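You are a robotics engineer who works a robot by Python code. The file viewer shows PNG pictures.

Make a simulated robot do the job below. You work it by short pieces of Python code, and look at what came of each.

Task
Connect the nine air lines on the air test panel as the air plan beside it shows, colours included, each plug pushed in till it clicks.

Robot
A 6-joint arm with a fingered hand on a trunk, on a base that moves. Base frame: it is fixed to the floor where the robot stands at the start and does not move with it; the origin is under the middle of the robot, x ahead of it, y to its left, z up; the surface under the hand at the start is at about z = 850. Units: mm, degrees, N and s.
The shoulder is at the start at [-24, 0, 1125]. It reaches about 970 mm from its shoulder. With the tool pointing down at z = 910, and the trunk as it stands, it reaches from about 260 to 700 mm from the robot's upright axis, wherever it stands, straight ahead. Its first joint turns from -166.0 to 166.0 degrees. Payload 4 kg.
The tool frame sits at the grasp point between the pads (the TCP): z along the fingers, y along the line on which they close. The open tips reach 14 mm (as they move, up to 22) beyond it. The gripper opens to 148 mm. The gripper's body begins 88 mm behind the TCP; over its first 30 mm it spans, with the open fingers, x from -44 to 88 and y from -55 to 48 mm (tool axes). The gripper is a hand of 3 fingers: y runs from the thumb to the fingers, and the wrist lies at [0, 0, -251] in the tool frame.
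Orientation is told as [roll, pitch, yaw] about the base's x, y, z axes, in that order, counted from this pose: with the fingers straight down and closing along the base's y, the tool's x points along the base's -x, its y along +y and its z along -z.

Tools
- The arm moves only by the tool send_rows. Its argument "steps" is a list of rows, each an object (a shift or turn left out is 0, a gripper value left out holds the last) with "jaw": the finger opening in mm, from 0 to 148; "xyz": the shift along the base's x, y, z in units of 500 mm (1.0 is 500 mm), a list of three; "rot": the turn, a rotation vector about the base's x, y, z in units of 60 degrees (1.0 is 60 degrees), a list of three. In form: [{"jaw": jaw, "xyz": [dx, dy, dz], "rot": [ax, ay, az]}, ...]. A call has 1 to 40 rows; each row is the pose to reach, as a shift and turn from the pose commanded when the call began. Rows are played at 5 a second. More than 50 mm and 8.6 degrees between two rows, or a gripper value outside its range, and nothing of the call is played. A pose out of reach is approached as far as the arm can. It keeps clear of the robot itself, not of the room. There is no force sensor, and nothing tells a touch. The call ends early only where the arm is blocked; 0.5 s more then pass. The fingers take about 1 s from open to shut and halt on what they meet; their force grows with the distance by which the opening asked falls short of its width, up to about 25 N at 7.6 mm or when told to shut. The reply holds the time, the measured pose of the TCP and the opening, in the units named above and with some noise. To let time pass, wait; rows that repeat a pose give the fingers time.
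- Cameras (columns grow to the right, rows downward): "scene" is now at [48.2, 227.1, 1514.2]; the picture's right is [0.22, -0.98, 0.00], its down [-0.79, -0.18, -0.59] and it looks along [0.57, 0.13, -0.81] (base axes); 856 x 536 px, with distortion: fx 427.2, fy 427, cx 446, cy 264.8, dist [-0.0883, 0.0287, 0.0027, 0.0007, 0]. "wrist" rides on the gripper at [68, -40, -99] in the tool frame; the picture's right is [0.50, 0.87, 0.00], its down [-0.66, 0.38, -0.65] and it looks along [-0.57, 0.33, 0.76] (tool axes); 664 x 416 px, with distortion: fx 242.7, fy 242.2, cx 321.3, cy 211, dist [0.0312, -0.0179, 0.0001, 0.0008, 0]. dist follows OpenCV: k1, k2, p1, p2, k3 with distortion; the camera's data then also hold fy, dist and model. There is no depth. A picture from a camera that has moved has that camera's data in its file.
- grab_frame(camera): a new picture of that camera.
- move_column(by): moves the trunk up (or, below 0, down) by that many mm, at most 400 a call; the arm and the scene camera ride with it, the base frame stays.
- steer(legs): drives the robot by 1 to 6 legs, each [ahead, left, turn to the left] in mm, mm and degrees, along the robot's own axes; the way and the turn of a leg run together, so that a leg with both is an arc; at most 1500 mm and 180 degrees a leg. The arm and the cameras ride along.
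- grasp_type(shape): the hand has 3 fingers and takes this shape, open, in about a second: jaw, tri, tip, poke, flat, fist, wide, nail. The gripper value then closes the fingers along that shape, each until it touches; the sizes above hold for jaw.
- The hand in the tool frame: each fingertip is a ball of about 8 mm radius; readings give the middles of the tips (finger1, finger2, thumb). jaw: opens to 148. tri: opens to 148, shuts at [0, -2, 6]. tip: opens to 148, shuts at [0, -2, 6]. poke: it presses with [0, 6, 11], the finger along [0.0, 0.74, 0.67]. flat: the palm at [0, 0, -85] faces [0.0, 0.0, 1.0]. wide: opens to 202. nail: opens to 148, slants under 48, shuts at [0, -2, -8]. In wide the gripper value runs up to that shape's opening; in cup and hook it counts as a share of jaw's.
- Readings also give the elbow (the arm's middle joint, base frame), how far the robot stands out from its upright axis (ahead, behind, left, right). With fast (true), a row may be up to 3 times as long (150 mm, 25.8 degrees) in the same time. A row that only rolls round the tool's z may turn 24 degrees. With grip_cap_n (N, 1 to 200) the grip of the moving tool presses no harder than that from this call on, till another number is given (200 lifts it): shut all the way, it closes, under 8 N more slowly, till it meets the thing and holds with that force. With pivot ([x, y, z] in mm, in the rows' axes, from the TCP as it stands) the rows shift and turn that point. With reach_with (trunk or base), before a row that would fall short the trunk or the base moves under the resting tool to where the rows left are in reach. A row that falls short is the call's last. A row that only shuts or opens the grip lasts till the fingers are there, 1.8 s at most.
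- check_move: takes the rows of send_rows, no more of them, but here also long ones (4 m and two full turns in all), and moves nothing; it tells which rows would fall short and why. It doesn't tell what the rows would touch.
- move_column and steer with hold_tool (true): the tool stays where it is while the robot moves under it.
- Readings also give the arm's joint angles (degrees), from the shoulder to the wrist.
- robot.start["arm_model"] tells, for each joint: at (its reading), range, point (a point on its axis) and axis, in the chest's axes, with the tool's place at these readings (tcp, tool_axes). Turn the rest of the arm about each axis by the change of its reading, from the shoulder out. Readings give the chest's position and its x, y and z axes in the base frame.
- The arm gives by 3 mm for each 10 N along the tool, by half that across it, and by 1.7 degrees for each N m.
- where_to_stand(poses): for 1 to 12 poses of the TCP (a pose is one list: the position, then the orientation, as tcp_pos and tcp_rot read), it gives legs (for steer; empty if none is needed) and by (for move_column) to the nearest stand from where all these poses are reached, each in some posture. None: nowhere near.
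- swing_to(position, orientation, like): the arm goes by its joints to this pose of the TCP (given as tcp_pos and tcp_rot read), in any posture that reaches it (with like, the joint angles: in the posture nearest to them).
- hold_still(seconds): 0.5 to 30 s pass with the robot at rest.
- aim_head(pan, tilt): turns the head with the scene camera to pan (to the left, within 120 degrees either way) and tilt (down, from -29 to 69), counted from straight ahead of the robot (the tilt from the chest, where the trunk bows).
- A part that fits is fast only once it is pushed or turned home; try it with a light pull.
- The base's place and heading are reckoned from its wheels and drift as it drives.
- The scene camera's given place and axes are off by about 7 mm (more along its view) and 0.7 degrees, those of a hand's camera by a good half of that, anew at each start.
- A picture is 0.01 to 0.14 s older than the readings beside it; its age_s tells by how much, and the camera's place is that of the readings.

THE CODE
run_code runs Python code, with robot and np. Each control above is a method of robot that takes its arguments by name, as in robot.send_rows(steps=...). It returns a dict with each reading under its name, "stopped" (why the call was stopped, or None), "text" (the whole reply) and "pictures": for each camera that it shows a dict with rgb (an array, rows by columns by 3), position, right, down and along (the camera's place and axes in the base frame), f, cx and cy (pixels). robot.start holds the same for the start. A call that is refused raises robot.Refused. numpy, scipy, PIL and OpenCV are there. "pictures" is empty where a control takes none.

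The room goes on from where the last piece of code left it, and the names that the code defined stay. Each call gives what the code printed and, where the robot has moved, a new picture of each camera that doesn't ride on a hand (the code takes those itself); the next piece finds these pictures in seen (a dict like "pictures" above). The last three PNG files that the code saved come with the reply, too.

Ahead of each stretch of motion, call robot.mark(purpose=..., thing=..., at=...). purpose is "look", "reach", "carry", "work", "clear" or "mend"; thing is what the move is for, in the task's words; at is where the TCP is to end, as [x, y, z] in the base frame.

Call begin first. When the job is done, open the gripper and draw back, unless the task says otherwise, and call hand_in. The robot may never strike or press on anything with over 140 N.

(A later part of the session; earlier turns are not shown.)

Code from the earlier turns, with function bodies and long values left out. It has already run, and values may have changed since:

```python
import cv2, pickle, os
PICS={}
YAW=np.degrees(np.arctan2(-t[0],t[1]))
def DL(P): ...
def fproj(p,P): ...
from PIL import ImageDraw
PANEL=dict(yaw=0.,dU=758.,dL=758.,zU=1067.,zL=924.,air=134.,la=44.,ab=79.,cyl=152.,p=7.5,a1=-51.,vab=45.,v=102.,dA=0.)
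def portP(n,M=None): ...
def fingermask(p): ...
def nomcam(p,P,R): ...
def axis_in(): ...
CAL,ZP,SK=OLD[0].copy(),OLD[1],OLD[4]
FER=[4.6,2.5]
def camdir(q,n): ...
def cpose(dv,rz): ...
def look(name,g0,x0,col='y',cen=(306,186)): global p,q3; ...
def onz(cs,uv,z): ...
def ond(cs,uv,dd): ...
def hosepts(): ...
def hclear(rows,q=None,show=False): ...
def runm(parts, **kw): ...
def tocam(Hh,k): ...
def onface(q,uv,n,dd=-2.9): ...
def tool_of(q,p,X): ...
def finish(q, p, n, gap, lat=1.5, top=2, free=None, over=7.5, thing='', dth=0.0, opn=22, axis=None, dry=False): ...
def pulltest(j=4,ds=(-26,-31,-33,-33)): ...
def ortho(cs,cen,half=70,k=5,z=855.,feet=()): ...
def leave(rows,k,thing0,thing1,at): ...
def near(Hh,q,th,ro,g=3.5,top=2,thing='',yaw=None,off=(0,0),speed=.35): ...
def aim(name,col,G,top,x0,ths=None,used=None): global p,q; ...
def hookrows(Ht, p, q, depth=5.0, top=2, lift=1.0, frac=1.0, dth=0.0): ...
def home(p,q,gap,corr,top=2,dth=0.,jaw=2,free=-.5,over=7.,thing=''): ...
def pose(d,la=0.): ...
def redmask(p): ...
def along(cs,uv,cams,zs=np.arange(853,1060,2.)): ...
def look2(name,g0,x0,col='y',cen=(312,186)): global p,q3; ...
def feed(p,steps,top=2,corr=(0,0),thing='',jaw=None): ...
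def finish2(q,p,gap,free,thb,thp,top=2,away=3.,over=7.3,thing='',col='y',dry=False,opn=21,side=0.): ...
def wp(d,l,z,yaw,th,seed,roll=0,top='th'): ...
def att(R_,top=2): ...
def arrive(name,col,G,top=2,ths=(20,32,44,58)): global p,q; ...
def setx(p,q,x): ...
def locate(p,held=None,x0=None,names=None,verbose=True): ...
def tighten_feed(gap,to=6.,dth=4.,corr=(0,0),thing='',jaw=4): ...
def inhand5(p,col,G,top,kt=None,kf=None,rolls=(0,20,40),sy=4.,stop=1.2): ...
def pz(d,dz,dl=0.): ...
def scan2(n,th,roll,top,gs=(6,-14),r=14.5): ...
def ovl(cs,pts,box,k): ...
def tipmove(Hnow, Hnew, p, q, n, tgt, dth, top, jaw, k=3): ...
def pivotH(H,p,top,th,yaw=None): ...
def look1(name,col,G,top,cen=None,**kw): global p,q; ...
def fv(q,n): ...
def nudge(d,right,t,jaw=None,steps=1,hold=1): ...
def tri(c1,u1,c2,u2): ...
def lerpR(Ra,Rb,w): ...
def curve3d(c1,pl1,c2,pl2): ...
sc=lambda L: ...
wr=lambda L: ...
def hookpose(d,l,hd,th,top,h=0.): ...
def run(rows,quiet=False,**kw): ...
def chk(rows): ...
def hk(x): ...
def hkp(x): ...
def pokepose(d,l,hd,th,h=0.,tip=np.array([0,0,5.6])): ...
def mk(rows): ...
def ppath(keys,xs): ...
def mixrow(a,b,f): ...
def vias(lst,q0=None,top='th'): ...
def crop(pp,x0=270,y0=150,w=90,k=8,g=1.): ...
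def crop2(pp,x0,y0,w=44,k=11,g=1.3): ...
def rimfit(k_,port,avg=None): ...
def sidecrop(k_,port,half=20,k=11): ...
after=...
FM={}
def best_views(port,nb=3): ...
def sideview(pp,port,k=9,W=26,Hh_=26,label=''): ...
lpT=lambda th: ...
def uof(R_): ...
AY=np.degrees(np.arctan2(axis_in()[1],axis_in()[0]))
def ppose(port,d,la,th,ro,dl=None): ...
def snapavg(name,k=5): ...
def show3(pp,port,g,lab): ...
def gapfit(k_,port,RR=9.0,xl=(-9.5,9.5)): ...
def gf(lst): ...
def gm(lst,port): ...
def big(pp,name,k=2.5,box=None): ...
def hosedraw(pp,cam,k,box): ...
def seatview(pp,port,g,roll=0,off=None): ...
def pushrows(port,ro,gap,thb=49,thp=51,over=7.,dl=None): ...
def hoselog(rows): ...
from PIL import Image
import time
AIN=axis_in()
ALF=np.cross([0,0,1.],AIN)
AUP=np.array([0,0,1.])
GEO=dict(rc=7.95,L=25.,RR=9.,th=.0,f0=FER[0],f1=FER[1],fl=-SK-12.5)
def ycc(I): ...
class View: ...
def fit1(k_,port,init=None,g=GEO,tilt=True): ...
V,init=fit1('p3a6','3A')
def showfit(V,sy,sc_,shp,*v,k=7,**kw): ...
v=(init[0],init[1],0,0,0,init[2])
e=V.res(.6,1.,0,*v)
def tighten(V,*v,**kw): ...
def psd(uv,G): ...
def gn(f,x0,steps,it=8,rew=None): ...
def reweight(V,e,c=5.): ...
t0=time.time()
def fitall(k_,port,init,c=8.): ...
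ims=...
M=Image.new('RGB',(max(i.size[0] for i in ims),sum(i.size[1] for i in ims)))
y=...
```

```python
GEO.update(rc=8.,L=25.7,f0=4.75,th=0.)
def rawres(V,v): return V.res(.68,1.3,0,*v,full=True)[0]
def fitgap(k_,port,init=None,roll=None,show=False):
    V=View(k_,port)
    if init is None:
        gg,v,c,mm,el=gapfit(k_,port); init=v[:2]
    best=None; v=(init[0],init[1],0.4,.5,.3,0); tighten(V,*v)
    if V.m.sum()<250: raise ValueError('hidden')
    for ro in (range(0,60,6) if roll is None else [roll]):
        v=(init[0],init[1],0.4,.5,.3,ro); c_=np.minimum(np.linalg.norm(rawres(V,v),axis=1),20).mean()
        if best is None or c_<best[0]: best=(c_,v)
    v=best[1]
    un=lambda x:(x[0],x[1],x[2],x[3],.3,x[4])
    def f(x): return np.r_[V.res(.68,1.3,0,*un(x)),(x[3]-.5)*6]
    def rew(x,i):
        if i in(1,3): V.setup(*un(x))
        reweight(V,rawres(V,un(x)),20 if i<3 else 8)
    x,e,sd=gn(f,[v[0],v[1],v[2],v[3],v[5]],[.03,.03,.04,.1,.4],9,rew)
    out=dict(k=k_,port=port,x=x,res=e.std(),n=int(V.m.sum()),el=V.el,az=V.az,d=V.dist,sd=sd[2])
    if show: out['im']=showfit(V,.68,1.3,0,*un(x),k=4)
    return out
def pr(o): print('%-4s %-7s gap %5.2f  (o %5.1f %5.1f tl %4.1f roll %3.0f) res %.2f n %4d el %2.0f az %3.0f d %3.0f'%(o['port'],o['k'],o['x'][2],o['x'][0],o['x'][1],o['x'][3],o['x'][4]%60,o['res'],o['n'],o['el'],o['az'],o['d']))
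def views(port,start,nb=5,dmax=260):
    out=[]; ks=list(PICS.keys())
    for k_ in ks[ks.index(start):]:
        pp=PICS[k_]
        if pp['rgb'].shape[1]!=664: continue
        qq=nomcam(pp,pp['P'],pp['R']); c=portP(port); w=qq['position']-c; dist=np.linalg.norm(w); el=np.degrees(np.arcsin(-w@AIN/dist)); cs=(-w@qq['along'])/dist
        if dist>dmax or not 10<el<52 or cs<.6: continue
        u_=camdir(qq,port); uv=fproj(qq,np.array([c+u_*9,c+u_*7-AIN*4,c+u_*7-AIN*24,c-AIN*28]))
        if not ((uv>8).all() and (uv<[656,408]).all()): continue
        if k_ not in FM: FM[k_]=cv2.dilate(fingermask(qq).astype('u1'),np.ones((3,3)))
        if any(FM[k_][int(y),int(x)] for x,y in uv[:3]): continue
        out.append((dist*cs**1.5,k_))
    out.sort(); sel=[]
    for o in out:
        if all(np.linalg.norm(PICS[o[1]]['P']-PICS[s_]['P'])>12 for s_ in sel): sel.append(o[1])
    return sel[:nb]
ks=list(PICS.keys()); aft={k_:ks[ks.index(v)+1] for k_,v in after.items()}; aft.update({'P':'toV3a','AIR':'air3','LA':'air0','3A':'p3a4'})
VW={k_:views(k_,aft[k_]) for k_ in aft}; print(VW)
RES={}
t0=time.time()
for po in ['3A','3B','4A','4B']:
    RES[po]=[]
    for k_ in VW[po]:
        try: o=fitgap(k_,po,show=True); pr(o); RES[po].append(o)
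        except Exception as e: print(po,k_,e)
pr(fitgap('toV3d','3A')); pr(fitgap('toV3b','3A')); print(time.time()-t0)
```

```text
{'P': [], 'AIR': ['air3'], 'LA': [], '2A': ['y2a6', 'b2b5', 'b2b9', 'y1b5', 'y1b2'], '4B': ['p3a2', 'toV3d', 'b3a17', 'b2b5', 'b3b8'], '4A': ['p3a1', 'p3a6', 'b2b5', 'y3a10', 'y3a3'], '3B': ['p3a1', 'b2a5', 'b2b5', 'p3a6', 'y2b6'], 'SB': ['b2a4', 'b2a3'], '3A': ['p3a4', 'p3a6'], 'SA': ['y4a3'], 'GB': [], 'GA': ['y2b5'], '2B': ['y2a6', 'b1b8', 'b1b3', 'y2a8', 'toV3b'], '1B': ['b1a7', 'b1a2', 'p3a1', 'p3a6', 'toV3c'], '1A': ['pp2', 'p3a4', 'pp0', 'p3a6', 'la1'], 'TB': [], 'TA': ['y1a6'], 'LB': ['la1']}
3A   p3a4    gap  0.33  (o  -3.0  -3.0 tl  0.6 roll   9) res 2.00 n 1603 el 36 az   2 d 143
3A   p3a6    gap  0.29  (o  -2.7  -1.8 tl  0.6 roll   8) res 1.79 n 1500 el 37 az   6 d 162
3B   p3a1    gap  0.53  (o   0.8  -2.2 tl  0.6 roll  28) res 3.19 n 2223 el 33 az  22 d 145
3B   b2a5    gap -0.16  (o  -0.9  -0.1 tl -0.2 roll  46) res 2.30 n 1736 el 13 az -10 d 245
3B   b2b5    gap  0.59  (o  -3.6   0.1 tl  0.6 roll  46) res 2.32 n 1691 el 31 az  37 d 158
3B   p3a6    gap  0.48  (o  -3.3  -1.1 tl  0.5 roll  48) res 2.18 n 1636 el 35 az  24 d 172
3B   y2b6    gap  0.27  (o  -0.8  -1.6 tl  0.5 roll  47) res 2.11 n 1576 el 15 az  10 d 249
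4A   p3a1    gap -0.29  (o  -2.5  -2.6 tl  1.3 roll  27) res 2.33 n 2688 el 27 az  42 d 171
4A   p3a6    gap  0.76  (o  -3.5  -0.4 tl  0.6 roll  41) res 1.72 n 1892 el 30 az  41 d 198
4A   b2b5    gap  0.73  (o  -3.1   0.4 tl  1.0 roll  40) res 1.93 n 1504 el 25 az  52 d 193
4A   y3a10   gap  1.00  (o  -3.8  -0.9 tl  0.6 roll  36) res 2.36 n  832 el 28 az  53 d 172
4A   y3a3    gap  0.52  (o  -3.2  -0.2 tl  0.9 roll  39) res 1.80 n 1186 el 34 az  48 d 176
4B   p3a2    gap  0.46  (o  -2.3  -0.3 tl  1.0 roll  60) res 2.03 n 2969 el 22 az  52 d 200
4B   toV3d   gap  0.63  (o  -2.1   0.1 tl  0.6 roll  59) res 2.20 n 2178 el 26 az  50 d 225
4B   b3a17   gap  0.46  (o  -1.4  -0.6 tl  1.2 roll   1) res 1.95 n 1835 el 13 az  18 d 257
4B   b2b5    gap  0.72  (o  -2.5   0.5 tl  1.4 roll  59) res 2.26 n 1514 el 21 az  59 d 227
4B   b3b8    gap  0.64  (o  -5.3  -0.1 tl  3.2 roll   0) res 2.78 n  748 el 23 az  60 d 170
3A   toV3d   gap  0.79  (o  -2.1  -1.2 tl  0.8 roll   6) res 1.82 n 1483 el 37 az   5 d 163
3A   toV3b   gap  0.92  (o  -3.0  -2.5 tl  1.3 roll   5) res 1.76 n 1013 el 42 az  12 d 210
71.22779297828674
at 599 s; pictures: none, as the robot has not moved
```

```python
t0=time.time()
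for po in ['1A','2A','1B','2B']:
    RES[po]=[]
    for k_ in VW[po]:
        try: o=fitgap(k_,po,show=True); pr(o); RES[po].append(o)
        except Exception as e: print(po,k_,e)
print(time.time()-t0)
ims=[[o['im'] for o in RES[po]] for po in ['1A','2A','1B','2B']]
M=Image.new('RGB',(1900,1500)); y=0
for r_ in ims:
    x=0
    for i in r_:
        w_=i.size[0]//3; M.paste(i.crop((0,0,w_,i.size[1])),(x,y)); x+=w_+5
    y+=max(i.size[1] for i in r_)+5
M.crop((0,0,1900,min(y,1500))).save('m.png')
```

```text
1A   pp2     gap  0.70  (o  -1.3  -3.1 tl  0.4 roll  48) res 1.87 n 3258 el 36 az   7 d 131
1A   p3a4    gap  0.32  (o   0.6  -3.1 tl  1.0 roll  38) res 2.04 n 2254 el 20 az -59 d 242
1A   pp0     gap  0.28  (o   2.3   4.3 tl  1.0 roll   7) res 2.73 n 2325 el 37 az   7 d 159
1A   p3a6    gap  0.44  (o   0.0  -2.2 tl  0.7 roll  46) res 2.59 n 2013 el 23 az -55 d 247
1A   la1     gap  0.17  (o  -1.7  -2.4 tl -0.5 roll  46) res 1.65 n 1205 el 16 az   9 d 255
2A   y2a6    gap -0.91  (o  -0.9   0.8 tl -4.5 roll  29) res 2.78 n 3810 el 15 az  75 d 131
2A   b2b5    gap -0.02  (o  -2.3  -2.5 tl  0.8 roll  38) res 2.12 n 4523 el 33 az -30 d 149
2A   b2b9    gap -1.48  (o   6.8  -2.9 tl  4.6 roll  35) res 2.39 n 3674 el 31 az -29 d 142
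2A   y1b5    gap  0.45  (o  -1.5   0.0 tl  0.6 roll  39) res 1.79 n 3675 el 36 az  26 d 113
2A   y1b2    gap  0.50  (o  -1.4   0.3 tl  0.7 roll  39) res 1.92 n 3611 el 34 az  25 d 118
1B   b1a7    gap  0.49  (o  -1.8  -2.3 tl  0.6 roll  56) res 2.33 n 2899 el 35 az   2 d 128
1B   b1a2    gap  0.43  (o  -0.2  -1.3 tl  0.6 roll  56) res 2.29 n 2848 el 35 az   1 d 132
1B   p3a1    gap -0.23  (o  -0.3  -3.6 tl -1.5 roll   7) res 2.96 n 2637 el 22 az -54 d 206
1B   p3a6    gap  0.46  (o   0.5  -2.8 tl  1.1 roll  49) res 1.19 n 1929 el 27 az -48 d 216
1B   toV3c   gap -0.11  (o  -1.0  -3.7 tl  3.0 roll  43) res 2.37 n 1683 el 35 az -34 d 244
2B   y2a6    gap  0.45  (o  -0.3   0.7 tl -0.3 roll  48) res 2.60 n 2726 el 11 az  79 d 173
2B   b1b8    gap  1.63  (o  -3.9  -0.5 tl -0.3 roll  11) res 2.76 n 1497 el 17 az   4 d 243
2B   b1b3    gap  0.38  (o  -2.0  -1.9 tl  0.5 roll  53) res 2.87 n 1413 el 19 az   4 d 248
2B   y2a8    gap  0.57  (o  -1.1  -0.2 tl -1.3 roll  47) res 2.22 n 1156 el 19 az  63 d 208
2B   toV3b   gap  0.06  (o  -3.0  -0.6 tl  1.1 roll   2) res 3.21 n  761 el 43 az  -9 d 209
110.47444319725037
at 599 s; pictures: m.png
```

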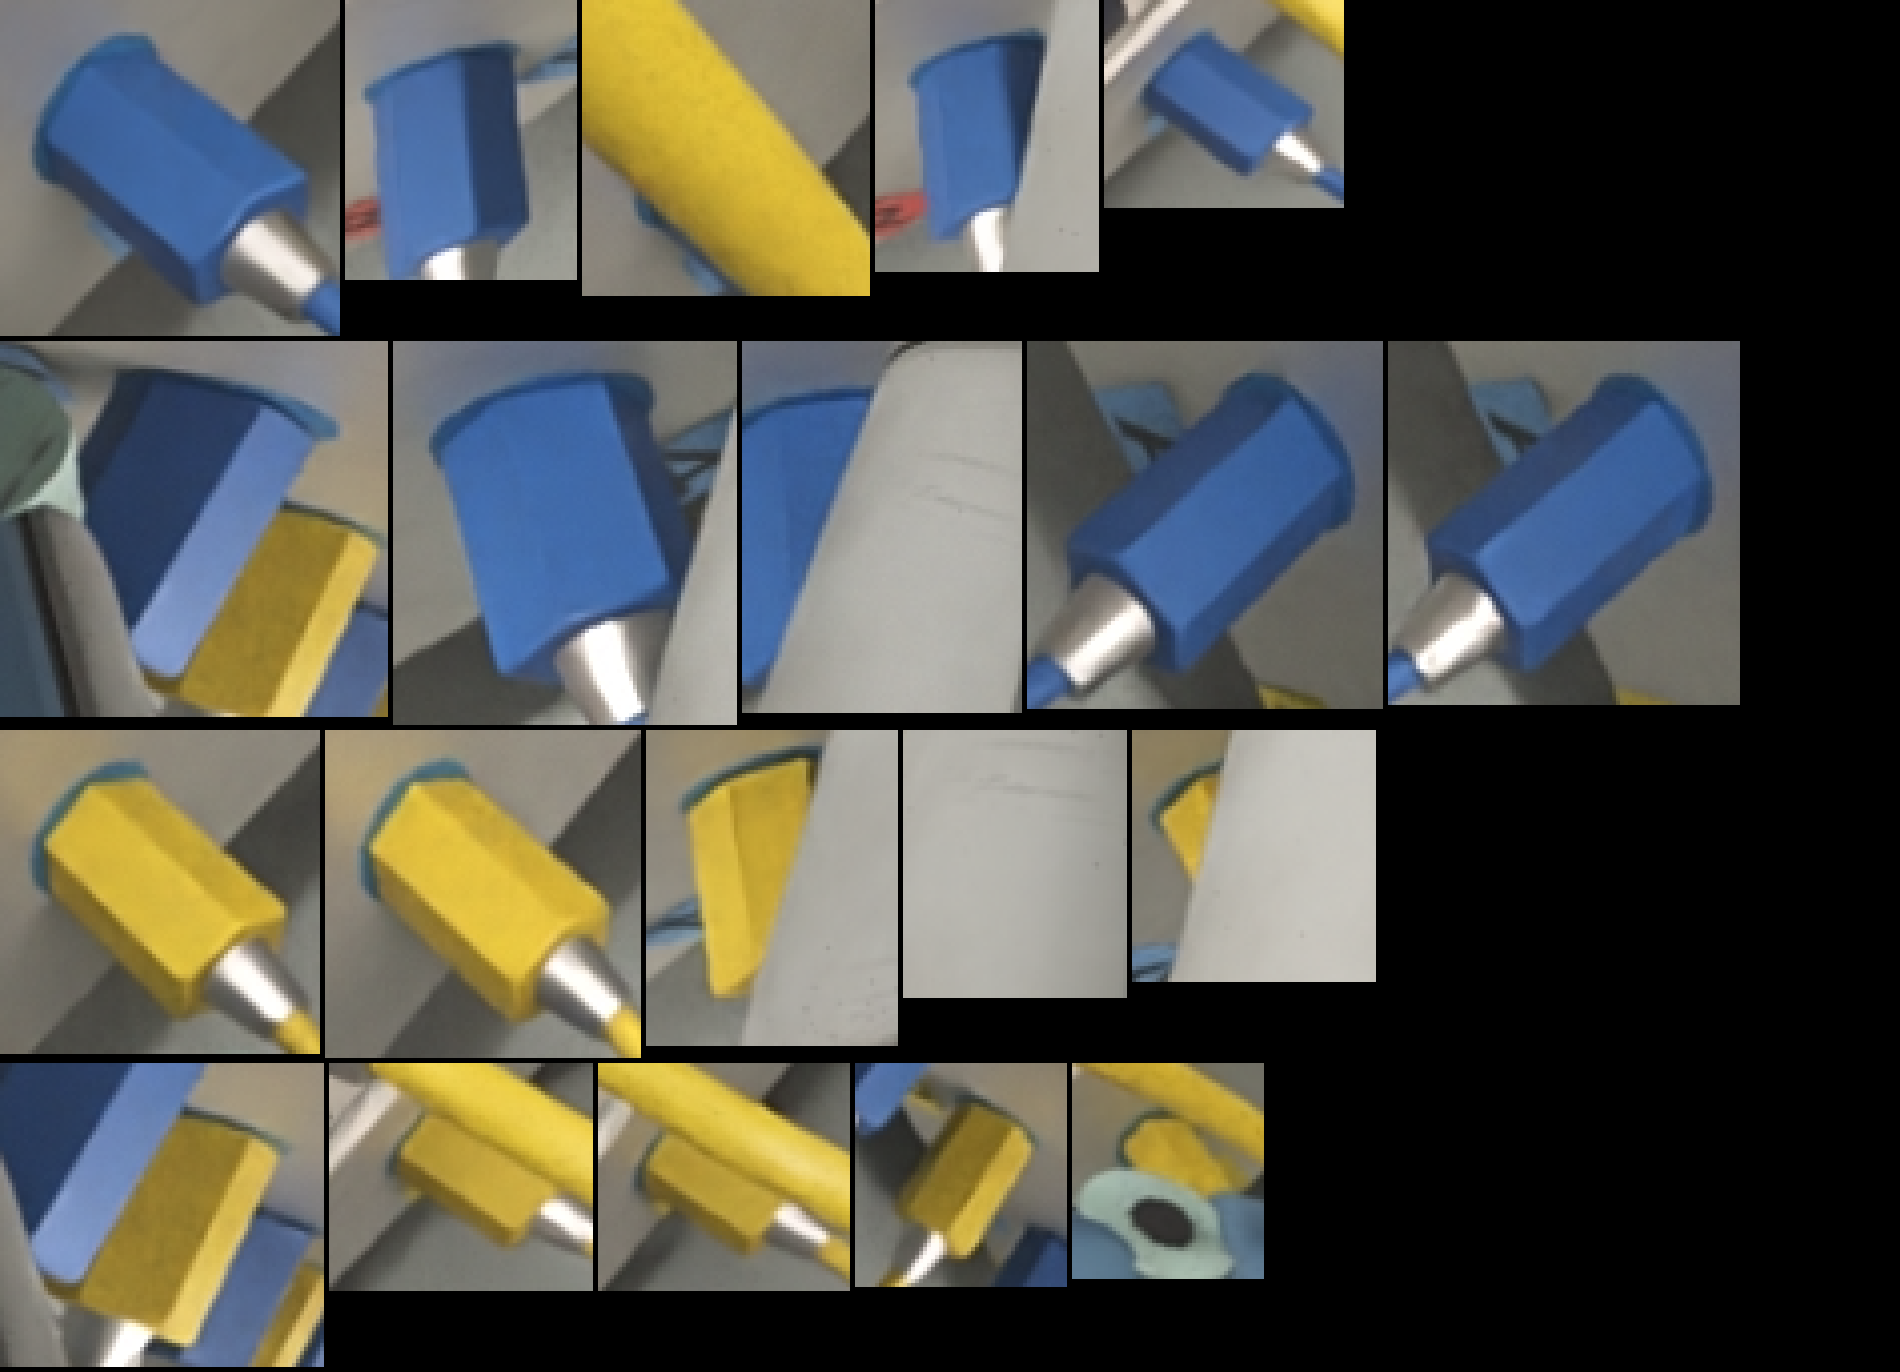

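```python
t0=time.time()
VW.update({'AIR':['air0','air3b','toV3a'],'P':['pp0','pp1','toV3a','toV3b'],'LA':['la0','la2','air3']})
for po in ['SB','SA','GA','TA','LB','AIR','P','LA']:
    RES[po]=[]
    for k_ in VW[po]:
        try: o=fitgap(k_,po,show=True); pr(o); RES[po].append(o)
        except Exception as e: print(po,k_,e)
print(time.time()-t0)
M=Image.new('RGB',(1900,1800)); y=0;x=0;h=0
for po in ['SB','SA','GA','TA','LB','AIR','P','LA']:
    for o in RES[po]:
        i=o['im']; w_=i.size[0]//3
        if x+w_>1900: x=0;y+=h+5;h=0
        i=i.crop((0,0,w_,i.size[1])); ImageDraw.Draw(i).text((2,2),po+' '+o['k'],fill=(255,0,255)); M.paste(i,(x,y)); x+=w_+5; h=max(h,i.size[1])
M.crop((0,0,1900,y+h)).save('m2.png')
```

```text
SB   b2a4    gap -0.64  (o   1.0  -0.7 tl  0.9 roll  30) res 2.87 n 1044 el 15 az  57 d 189
SB   b2a3    gap -0.98  (o   0.9  -0.7 tl -0.3 roll  30) res 2.88 n  866 el 20 az  57 d 193
SA   y4a3    gap  0.28  (o  -2.1  -0.1 tl  0.3 roll  58) res 1.95 n 5057 el 26 az   5 d 117
GA   y2b5    gap  0.34  (o  -1.7  -0.6 tl  0.2 roll  57) res 2.00 n 5006 el 33 az   4 d 118
TA   y1a6    gap  0.64  (o  -1.0  -2.2 tl  0.3 roll   1) res 2.12 n 5860 el 39 az  -8 d 108
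LB   la1     gap  0.66  (o  -1.6  -2.2 tl -0.1 roll  10) res 2.47 n 4636 el 35 az  15 d 127
AIR  air0    gap  0.85  (o  -0.9  -4.0 tl -0.2 roll  38) res 2.47 n 1700 el 35 az -32 d 141
AIR  air3b   gap  0.20  (o   0.2  -3.0 tl  0.2 roll  39) res 2.55 n 1699 el 34 az -33 d 140
AIR  toV3a   gap  0.23  (o   0.9  -1.9 tl  0.7 roll  35) res 1.98 n 1395 el 45 az -69 d 276
P    pp0     gap  0.50  (o  -0.8  -2.9 tl  0.6 roll  25) res 2.13 n 1485 el 36 az -19 d 163
P    pp1     gap  0.30  (o  -0.3  -4.1 tl  0.7 roll  26) res 2.38 n 1723 el 35 az -23 d 142
P    toV3a   gap  0.06  (o   0.4  -2.8 tl  0.5 roll  22) res 1.76 n  569 el 42 az -16 d 291
P    toV3b   gap  0.27  (o  -0.0  -3.2 tl  0.0 roll  23) res 1.94 n 1260 el 27 az -56 d 306
LA   la0     gap  0.99  (o  -1.1  -2.8 tl -0.3 roll  49) res 2.05 n 1336 el 32 az -26 d 140
LA   la2     gap  0.44  (o  -0.4  -3.2 tl  0.3 roll  54) res 1.61 n  984 el 34 az -28 d 137
LA   air3    gap  0.85  (o  -1.3  -1.0 tl  0.1 roll  57) res 2.58 n 3119 el 38 az  16 d 129
76.03266906738281
at 599 s; pictures: m2.png
```

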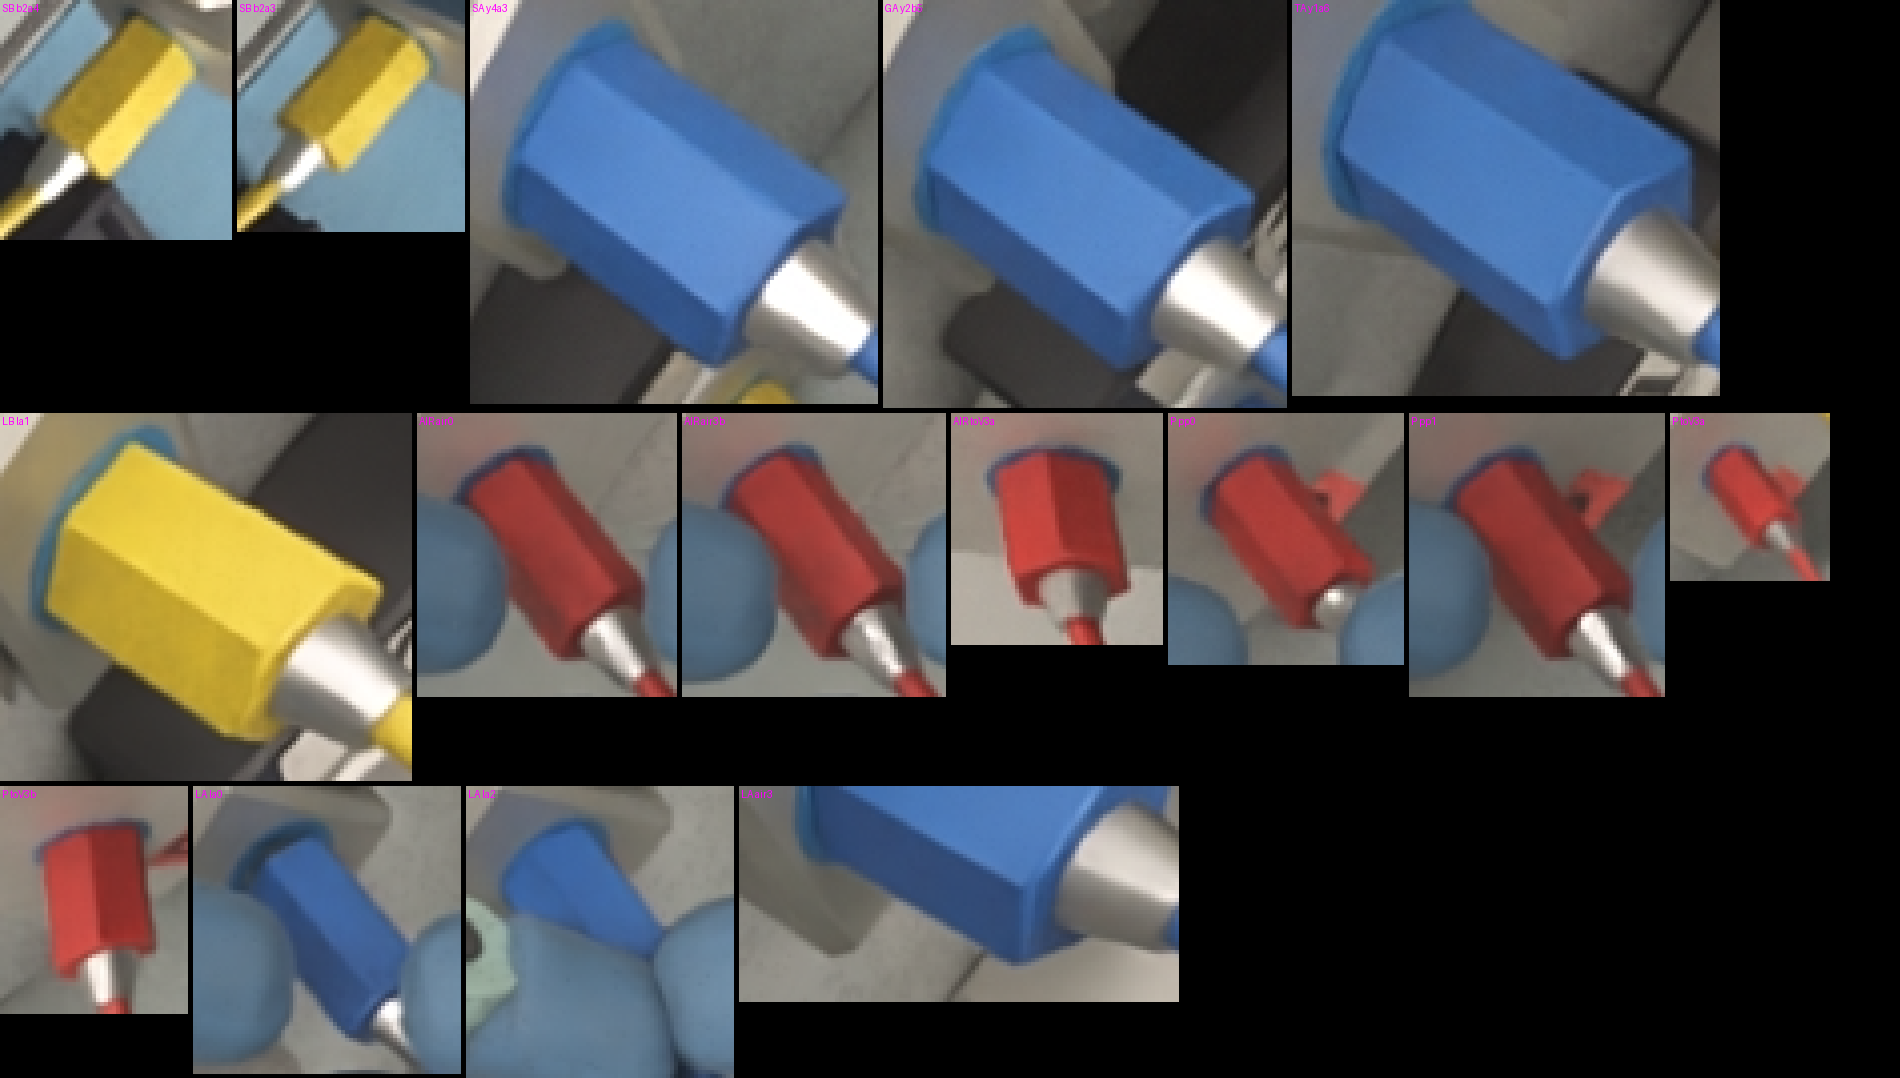

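```python
ks=list(PICS.keys()); after0=dict(after); after.update(aft)
ports=['SB','SA','GB','GA','TB','TA','LB','LA','1A','1B','2A','2B','3A','3B','4A','4B']
ims={}
for port in ports:
    try:
        bv=best_views(port,3); gf([(b[1],port) for b in bv]); ims[port]=[sideview(PICS[b[1]],port,k=11,W=28,Hh_=22,label=b[1]) for b in bv]
    except Exception as e: print(port,e); ims[port]=[]
W,Hh=308,242
M=Image.new('RGB',(W*6,Hh*8))
for i,po in enumerate(ports):
    for j,im in enumerate(ims[po]): M.paste(im,((i%2*3+j)*W,i//2*Hh))
M.save('m.png')
```

```text
SB b2a4 gap -1.49 [ 1.4 -1.7 23.8 -1.5  1.2] res 1.91 n 273 el 15
SA y4a3 gap 0.29 [-2.2 -0.3  3.6  0.3  1.2] res 1.04 n 1463 el 26
GB y1b8 gap 1.50 [ 1.5  1.1 26.   1.5  1. ] res 2.67 n 657 el 18
GA y2b5 gap 0.02 [-1.8 -0.6  2.1  0.   1.3] res 1.03 n 1434 el 33
TA y1a7 gap 0.61 [-0.8 -3.2 -5.2  0.6  1. ] res 1.20 n 1715 el 41
LB la1 gap 0.39 [-1.7 -2.3 24.6  0.4  0.9] res 1.41 n 1368 el 35
1A pp2 gap 0.18 [-1.5 -3.2 54.   0.2  0.9] res 0.98 n 895 el 36
1A p3a4 gap 0.45 [ 1.6 -3.  27.4  0.4  1.3] res 1.98 n 654 el 20
1A pp0 gap -0.77 [ 2.3  4.3  7.3 -0.8  1.3] res 1.00 n 672 el 37
1B b1a7 gap 0.32 [-2.  -2.4 -2.9  0.3  0.9] res 1.42 n 784 el 35
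1B p3a1 gap -1.50 [-0.1 -4.4  4.1 -1.5  0.6] res 2.71 n 734 el 22
1B p3a6 gap 4.00 [ 0.5 -3.  67.6  4.   1.3] res 0.47 n 504 el 27
2A y2a6 gap 0.99 [ 0.5  0.8 39.1  1.   0.9] res 2.01 n 1267 el 15
2A b2b5 gap 0.24 [-2.5 -2.5  8.7  0.2  0.7] res 1.08 n 1252 el 33
2A b2b8 gap -1.50 [ 5.2 -2.1 10.3 -1.5  1.3] res 2.02 n 1010 el 31
2B y2a6 gap 0.59 [-0.7  1.2 15.6  0.6  1.3] res 2.58 n 898 el 11
2B b1b8 gap 2.32 [-4.3 -0.1 18.7  2.3  1.3] res 2.17 n 386 el 17
2B y2a8 gap 0.31 [-1.1 -0.5 -8.6  0.3  0.6] res 1.38 n 287 el 19
3A p3a4 gap -0.04 [-3.4 -3.1 11.1 -0.   0.7] res 0.57 n 425 el 36
3B p3a1 gap -0.54 [ 1.3 -2.5 33.8 -0.5  1.2] res 2.39 n 615 el 33
3B b2a5 gap -1.47 [ 0.4 -2.4 27.1 -1.5  1.3] res 1.74 n 505 el 13
3B p3a6 gap 0.30 [-3.4 -1.2 11.   0.3  0.7] res 1.04 n 444 el 35
4A p3a1 gap -1.50 [-2.7 -3.  10.3 -1.5  1.1] res 1.30 n 737 el 27
4A p3a6 gap 1.05 [-3.5 -0.3 21.8  1.1  0.7] res 0.84 n 526 el 30
4A y3a5 gap 0.90 [-3.5  0.7 31.4  0.9  0.7] res 0.93 n 404 el 27
4B b3a17 gap 0.63 [-1.6 -0.5 18.1  0.6  0.6] res 1.05 n 512 el 13
4B b2b8 gap 0.82 [-3.5  1.  54.5  0.8  0.7] res 1.43 n 443 el 19
4B b3b6 gap 0.35 [-3.5  1.3 49.8  0.4  0.6] res 1.67 n 414 el 25
at 599 s; pictures: m.png
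```

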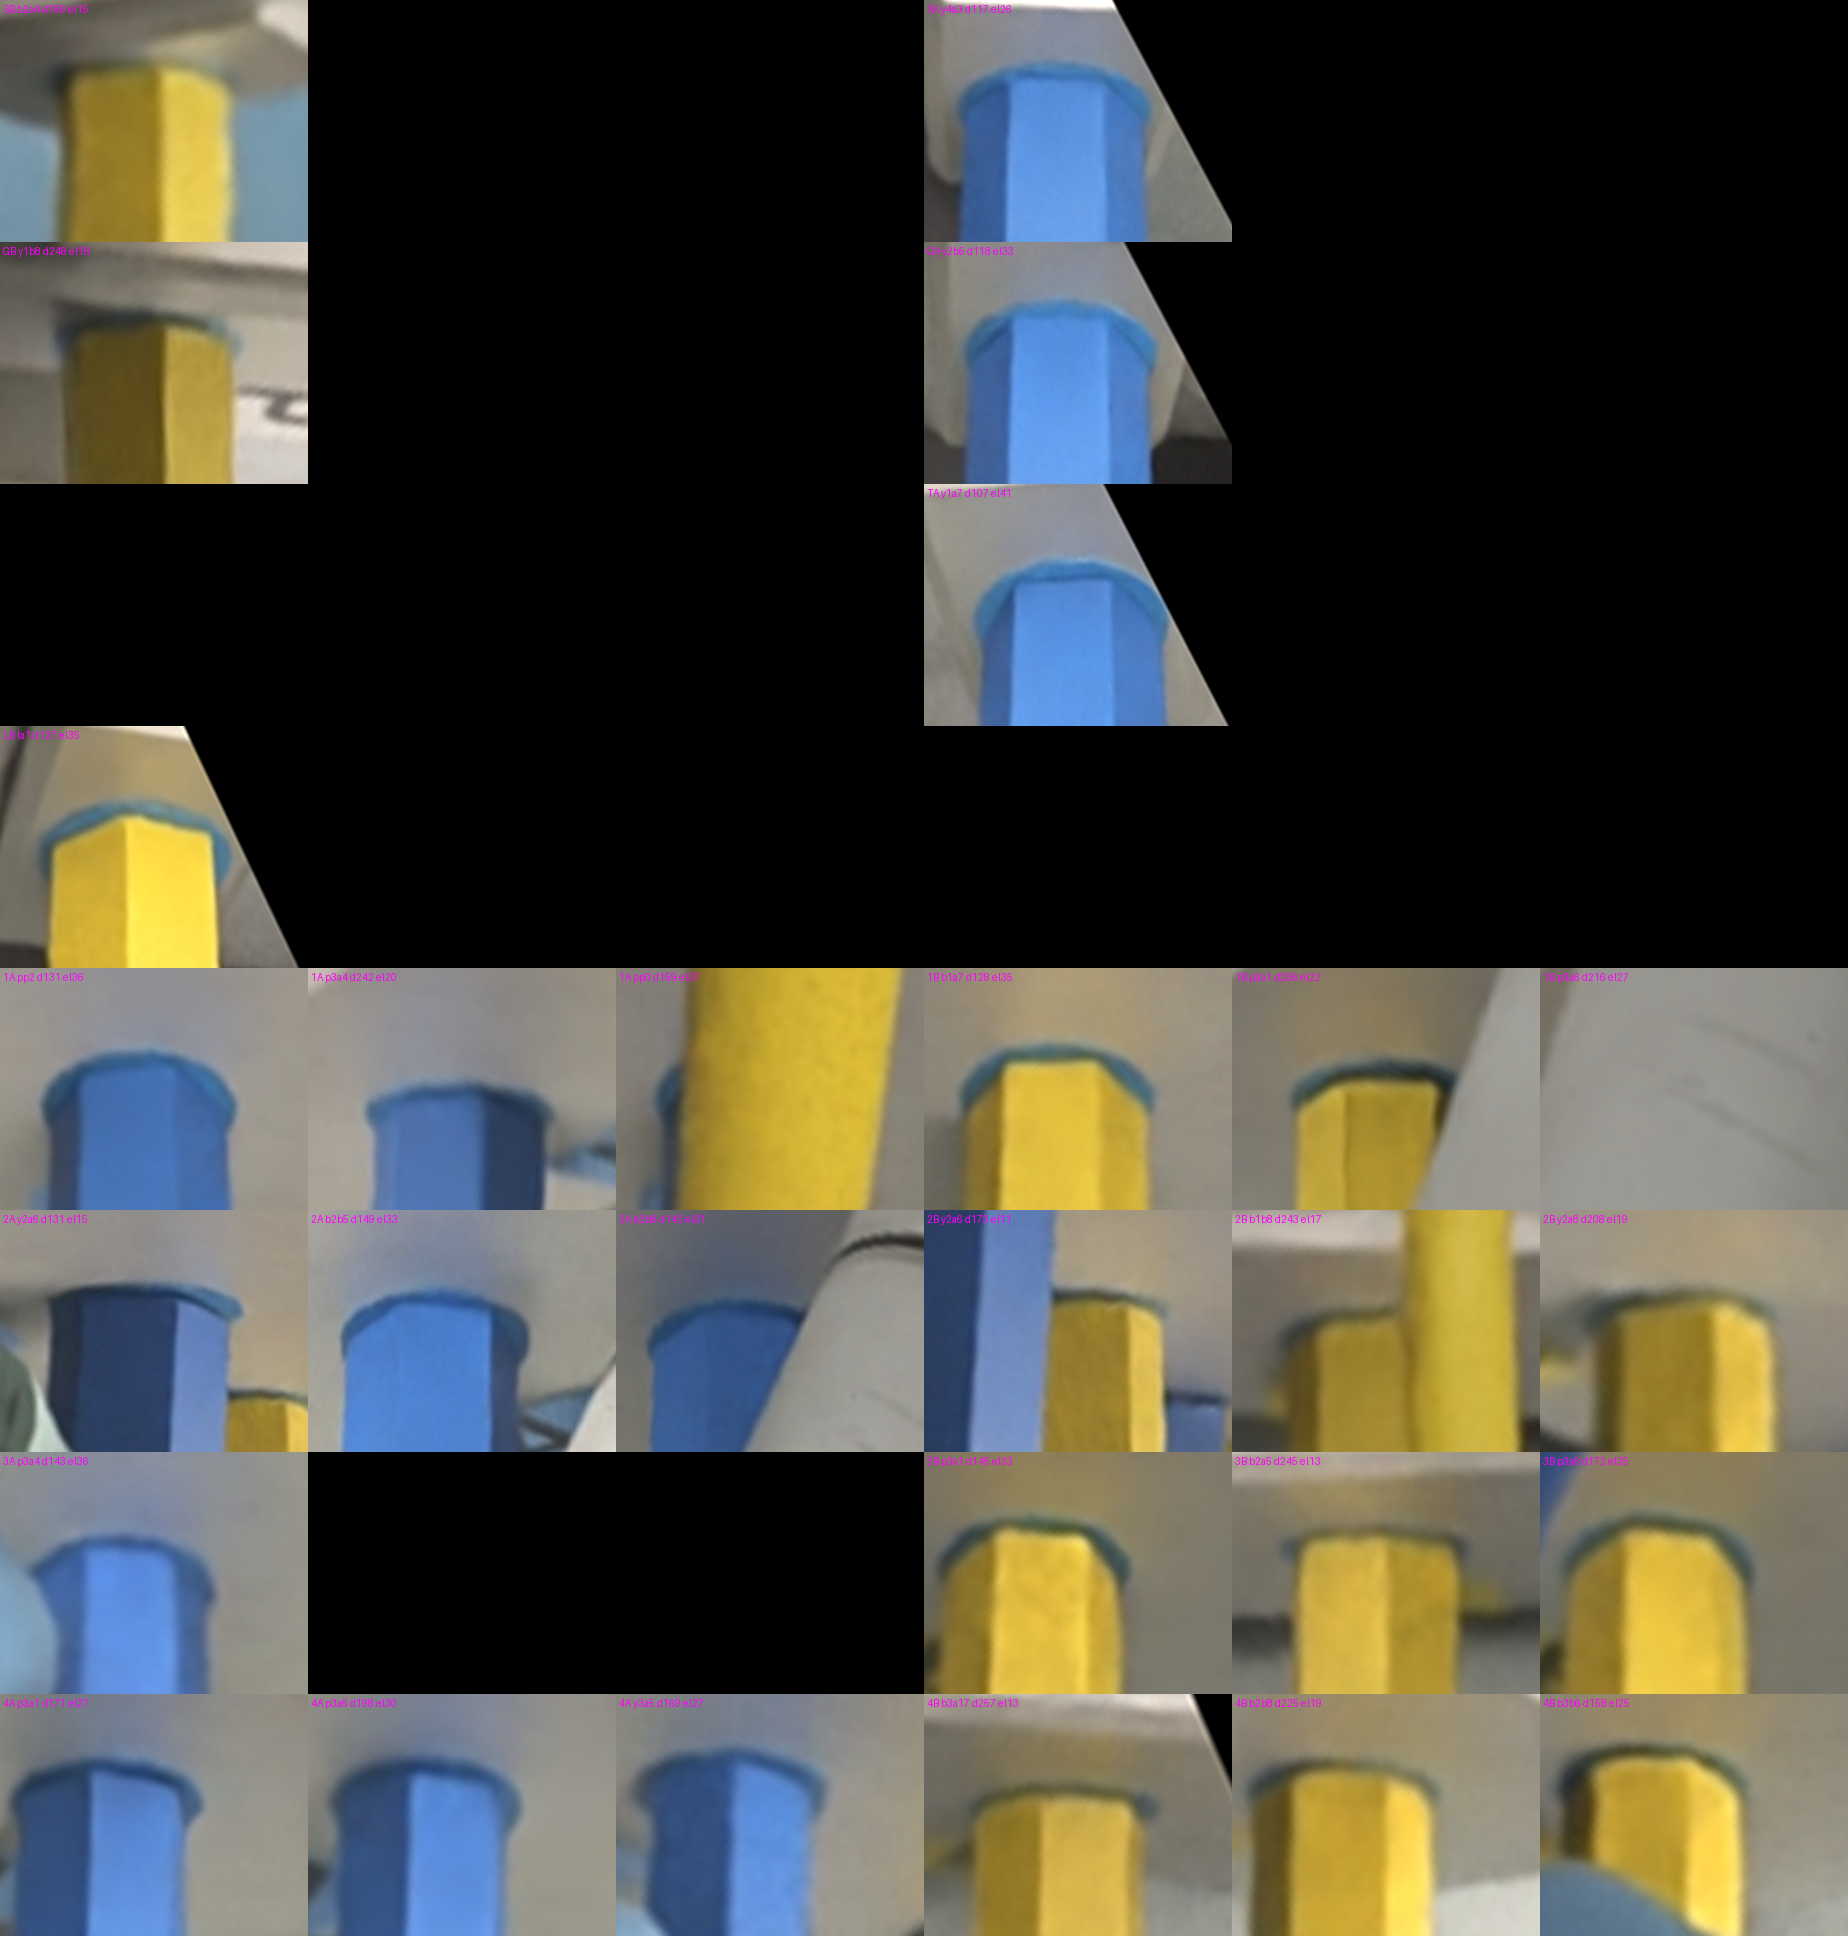

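```python
seq={'4A':['b3b8','b3b9','b3b10','b3b11','y3a4','y3a8'],'TA':['b1b5','b1b6','b1b7','b1b8','b1b9','y1a4'],'4B':['w206','w207','w208','w209','b3b7','b3b10'],'3A':['b2b7','b2b8','b2b9','p3a1','p3a2','p3a3'],
'GB':['y4a4','y4a5','y4a6','y4a7','y4a8','b3a18'],'TB':['y2b5','y2b6','y2b7','y2b8','b1b3','b1b9'],'SB':['y3b7','y3b8','y3b9','y3b10','b2a4','b2a7'],'LB':['y1a6','y1a7','y1a8','y1a9','y1a10','la1']}
M=Image.new('RGB',(W*6,Hh*8))
for i,(po,v) in enumerate(seq.items()):
    for j,k_ in enumerate(v):
        pp=PICS[k_]; e=DL(pp['P']-pp['cP']); M.paste(sideview(pp,po,k=11,W=28,Hh_=22,label=k_+' e%.1f'%e[0]),(j*W,i*Hh))
    print(po,[(k_,DL(PICS[k_]['P']-PICS[k_]['cP']).round(1).tolist()) for k_ in v])
M.save('m.png')
```

```text
4A [('b3b8', [-1.7, 0.8, 0.5]), ('b3b9', [-3.0, 1.7, 2.9]), ('b3b10', [-8.0, 0.5, 1.6]), ('b3b11', [1.9, 1.3, 1.8]), ('y3a4', [-1.2, -0.8, 2.1]), ('y3a8', [-0.4, 2.5, 2.5])]
TA [('b1b5', [-4.7, 0.7, 2.1]), ('b1b6', [-2.8, 0.6, 2.0]), ('b1b7', [-3.7, 0.2, 2.6]), ('b1b8', [-8.8, 0.5, 2.9]), ('b1b9', [-0.1, -0.0, 0.9]), ('y1a4', [-1.5, 0.6, 1.6])]
4B [('w206', [-10.5, 1.8, 1.8]), ('w207', [-4.2, 0.9, 2.4]), ('w208', [-8.4, 1.9, 2.3]), ('w209', [1.2, 2.6, 1.5]), ('b3b7', [-3.6, 1.4, 1.2]), ('b3b10', [-8.0, 0.5, 1.6])]
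3A [('b2b7', [-2.0, -0.5, 2.1]), ('b2b8', [-4.7, 1.2, 0.7]), ('b2b9', [1.9, 0.8, -0.0]), ('p3a1', [-1.6, 1.6, 2.7]), ('p3a2', [-7.9, 0.8, 4.0]), ('p3a3', [-10.7, 0.9, 4.2])]
GB [('y4a4', [-1.9, 0.8, 1.2]), ('y4a5', [-11.0, -0.2, 4.8]), ('y4a6', [-0.1, 0.6, 2.4]), ('y4a7', [-7.3, 1.0, 5.7]), ('y4a8', [-0.8, 1.5, 1.7]), ('b3a18', [-7.5, 0.9, 2.7])]
TB [('y2b5', [-2.8, 0.9, 2.9]), ('y2b6', [-3.4, -0.4, 1.9]), ('y2b7', [-9.0, -0.9, 3.0]), ('y2b8', [-0.9, 1.4, 2.9]), ('b1b3', [-1.7, 1.2, 1.9]), ('b1b9', [-0.1, -0.0, 0.9])]
SB [('y3b7', [-2.6, 2.0, 4.0]), ('y3b8', [-3.8, 0.5, 3.2]), ('y3b9', [-8.9, -1.3, 2.3]), ('y3b10', [-1.4, 0.5, 0.5]), ('b2a4', [-1.6, 1.3, 2.1]), ('b2a7', [-0.0, 1.1, 1.3])]
LB [('y1a6', [-3.5, 0.8, 3.3]), ('y1a7', [-4.4, 0.4, 2.3]), ('y1a8', [-2.8, -0.2, 2.7]), ('y1a9', [-9.2, 0.1, 2.2]), ('y1a10', [1.0, 0.6, 1.5]), ('la1', [-9.8, 0.7, 2.5])]
at 599 s; pictures: m.png
```

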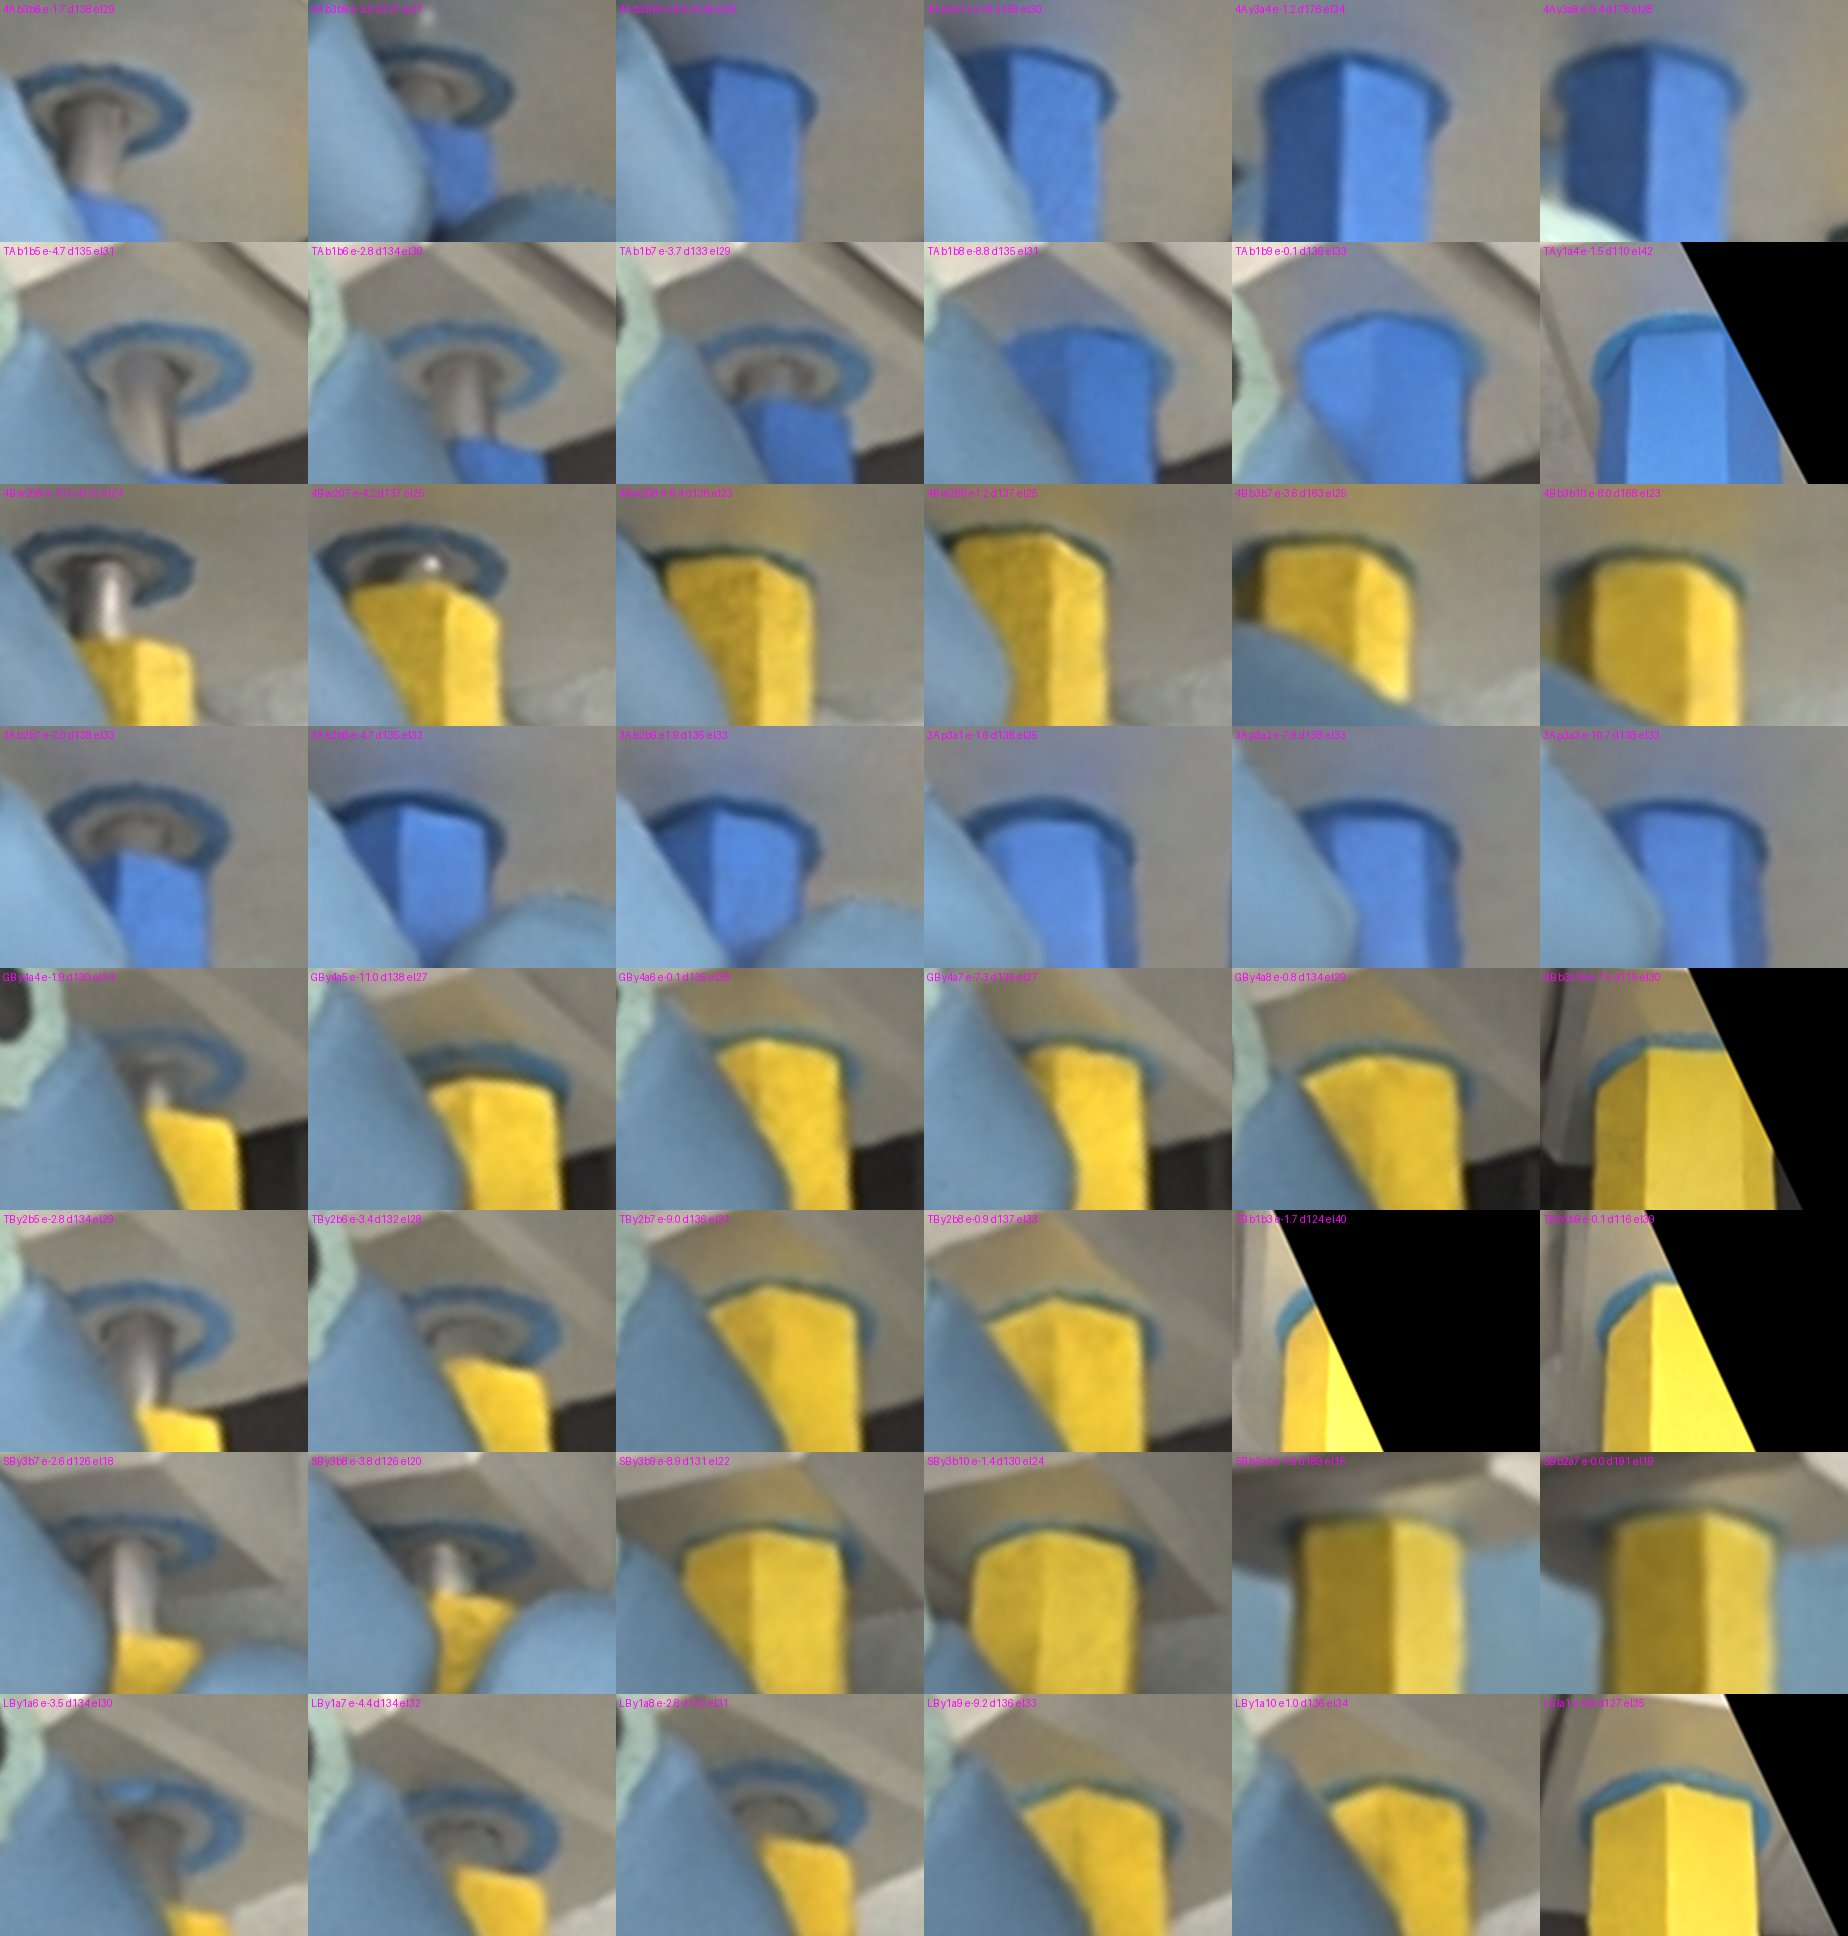

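```python
def topviews(port,start,stop=None,nb=6):
    out=[]
    for k_ in ks[ks.index(start):(ks.index(stop) if stop else None)]:
        pp=PICS[k_]
        if pp['rgb'].shape[1]!=664 or DL(pp['P'])[2]<1040 or DL(pp['P'])[0]<700: continue
        qq=nomcam(pp,pp['P'],pp['R']); c=portP(port); w=qq['position']-c; dist=np.linalg.norm(w); cs=(-w@qq['along'])/dist
        if dist>275 or cs<.6: continue
        u_=camdir(qq,port); uv=fproj(qq,np.array([c+u_*9,c+u_*7-AIN*4,c+u_*5+np.cross(u_,AIN)*5,c+u_*5-np.cross(u_,AIN)*5]))
        if not ((uv>8).all() and (uv<[656,408]).all()): continue
        if k_ not in FM: FM[k_]=cv2.dilate(fingermask(qq).astype('u1'),np.ones((3,3)))
        if any(FM[k_][int(y),int(x)] for x,y in uv): continue
        I=np.array([pp['rgb'][int(y),int(x)] for x,y in fproj(qq,np.array([c+u_*7-AIN*8,c+u_*7-AIN*12]))]).astype(float).mean(0)
        if (I[2]-I[0])*(1 if port[1]=='A' else -1)<35: continue
        out.append((dist*cs**1.5,k_))
    out.sort(); sel=[]
    for o in out:
        if sum(np.linalg.norm(PICS[o[1]]['P']-PICS[s_]['P'])<40 for s_ in sel)<2: sel.append(o[1])
    return sel[:nb]
M=Image.new('RGB',(W*6,Hh*7))
for i,po in enumerate(['4A','3A','2A','1A','4B','3B','2B']):
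    v=topviews(po,after0[po]); print(po,v)
    for j,k_ in enumerate(v): M.paste(sideview(PICS[k_],po,k=11,W=28,Hh_=22,label=k_),(j*W,i*Hh))
M.save('m.png')
```

```text
4A ['b3a17', 'b3a16', 'b2a5', 'b2a6', 'y4a4', 'y4a8']
3A ['y2b8', 'y2b6', 'b3a6', 'b3a7']
2A ['b1b8', 'b1b7']
1A ['la1', 'la2', 'y1a8', 'y1a10']
4B ['b3a17', 'b3a18', 'y4a4', 'y4a8', 'b2a5', 'b2a6']
3B ['b2a5', 'b2a6', 'y2b6', 'y2b8', 'b3a17', 'b3a16']
2B ['b1b8', 'b1b7', 'y2b8', 'y2b5']
at 599 s; pictures: m.png
```

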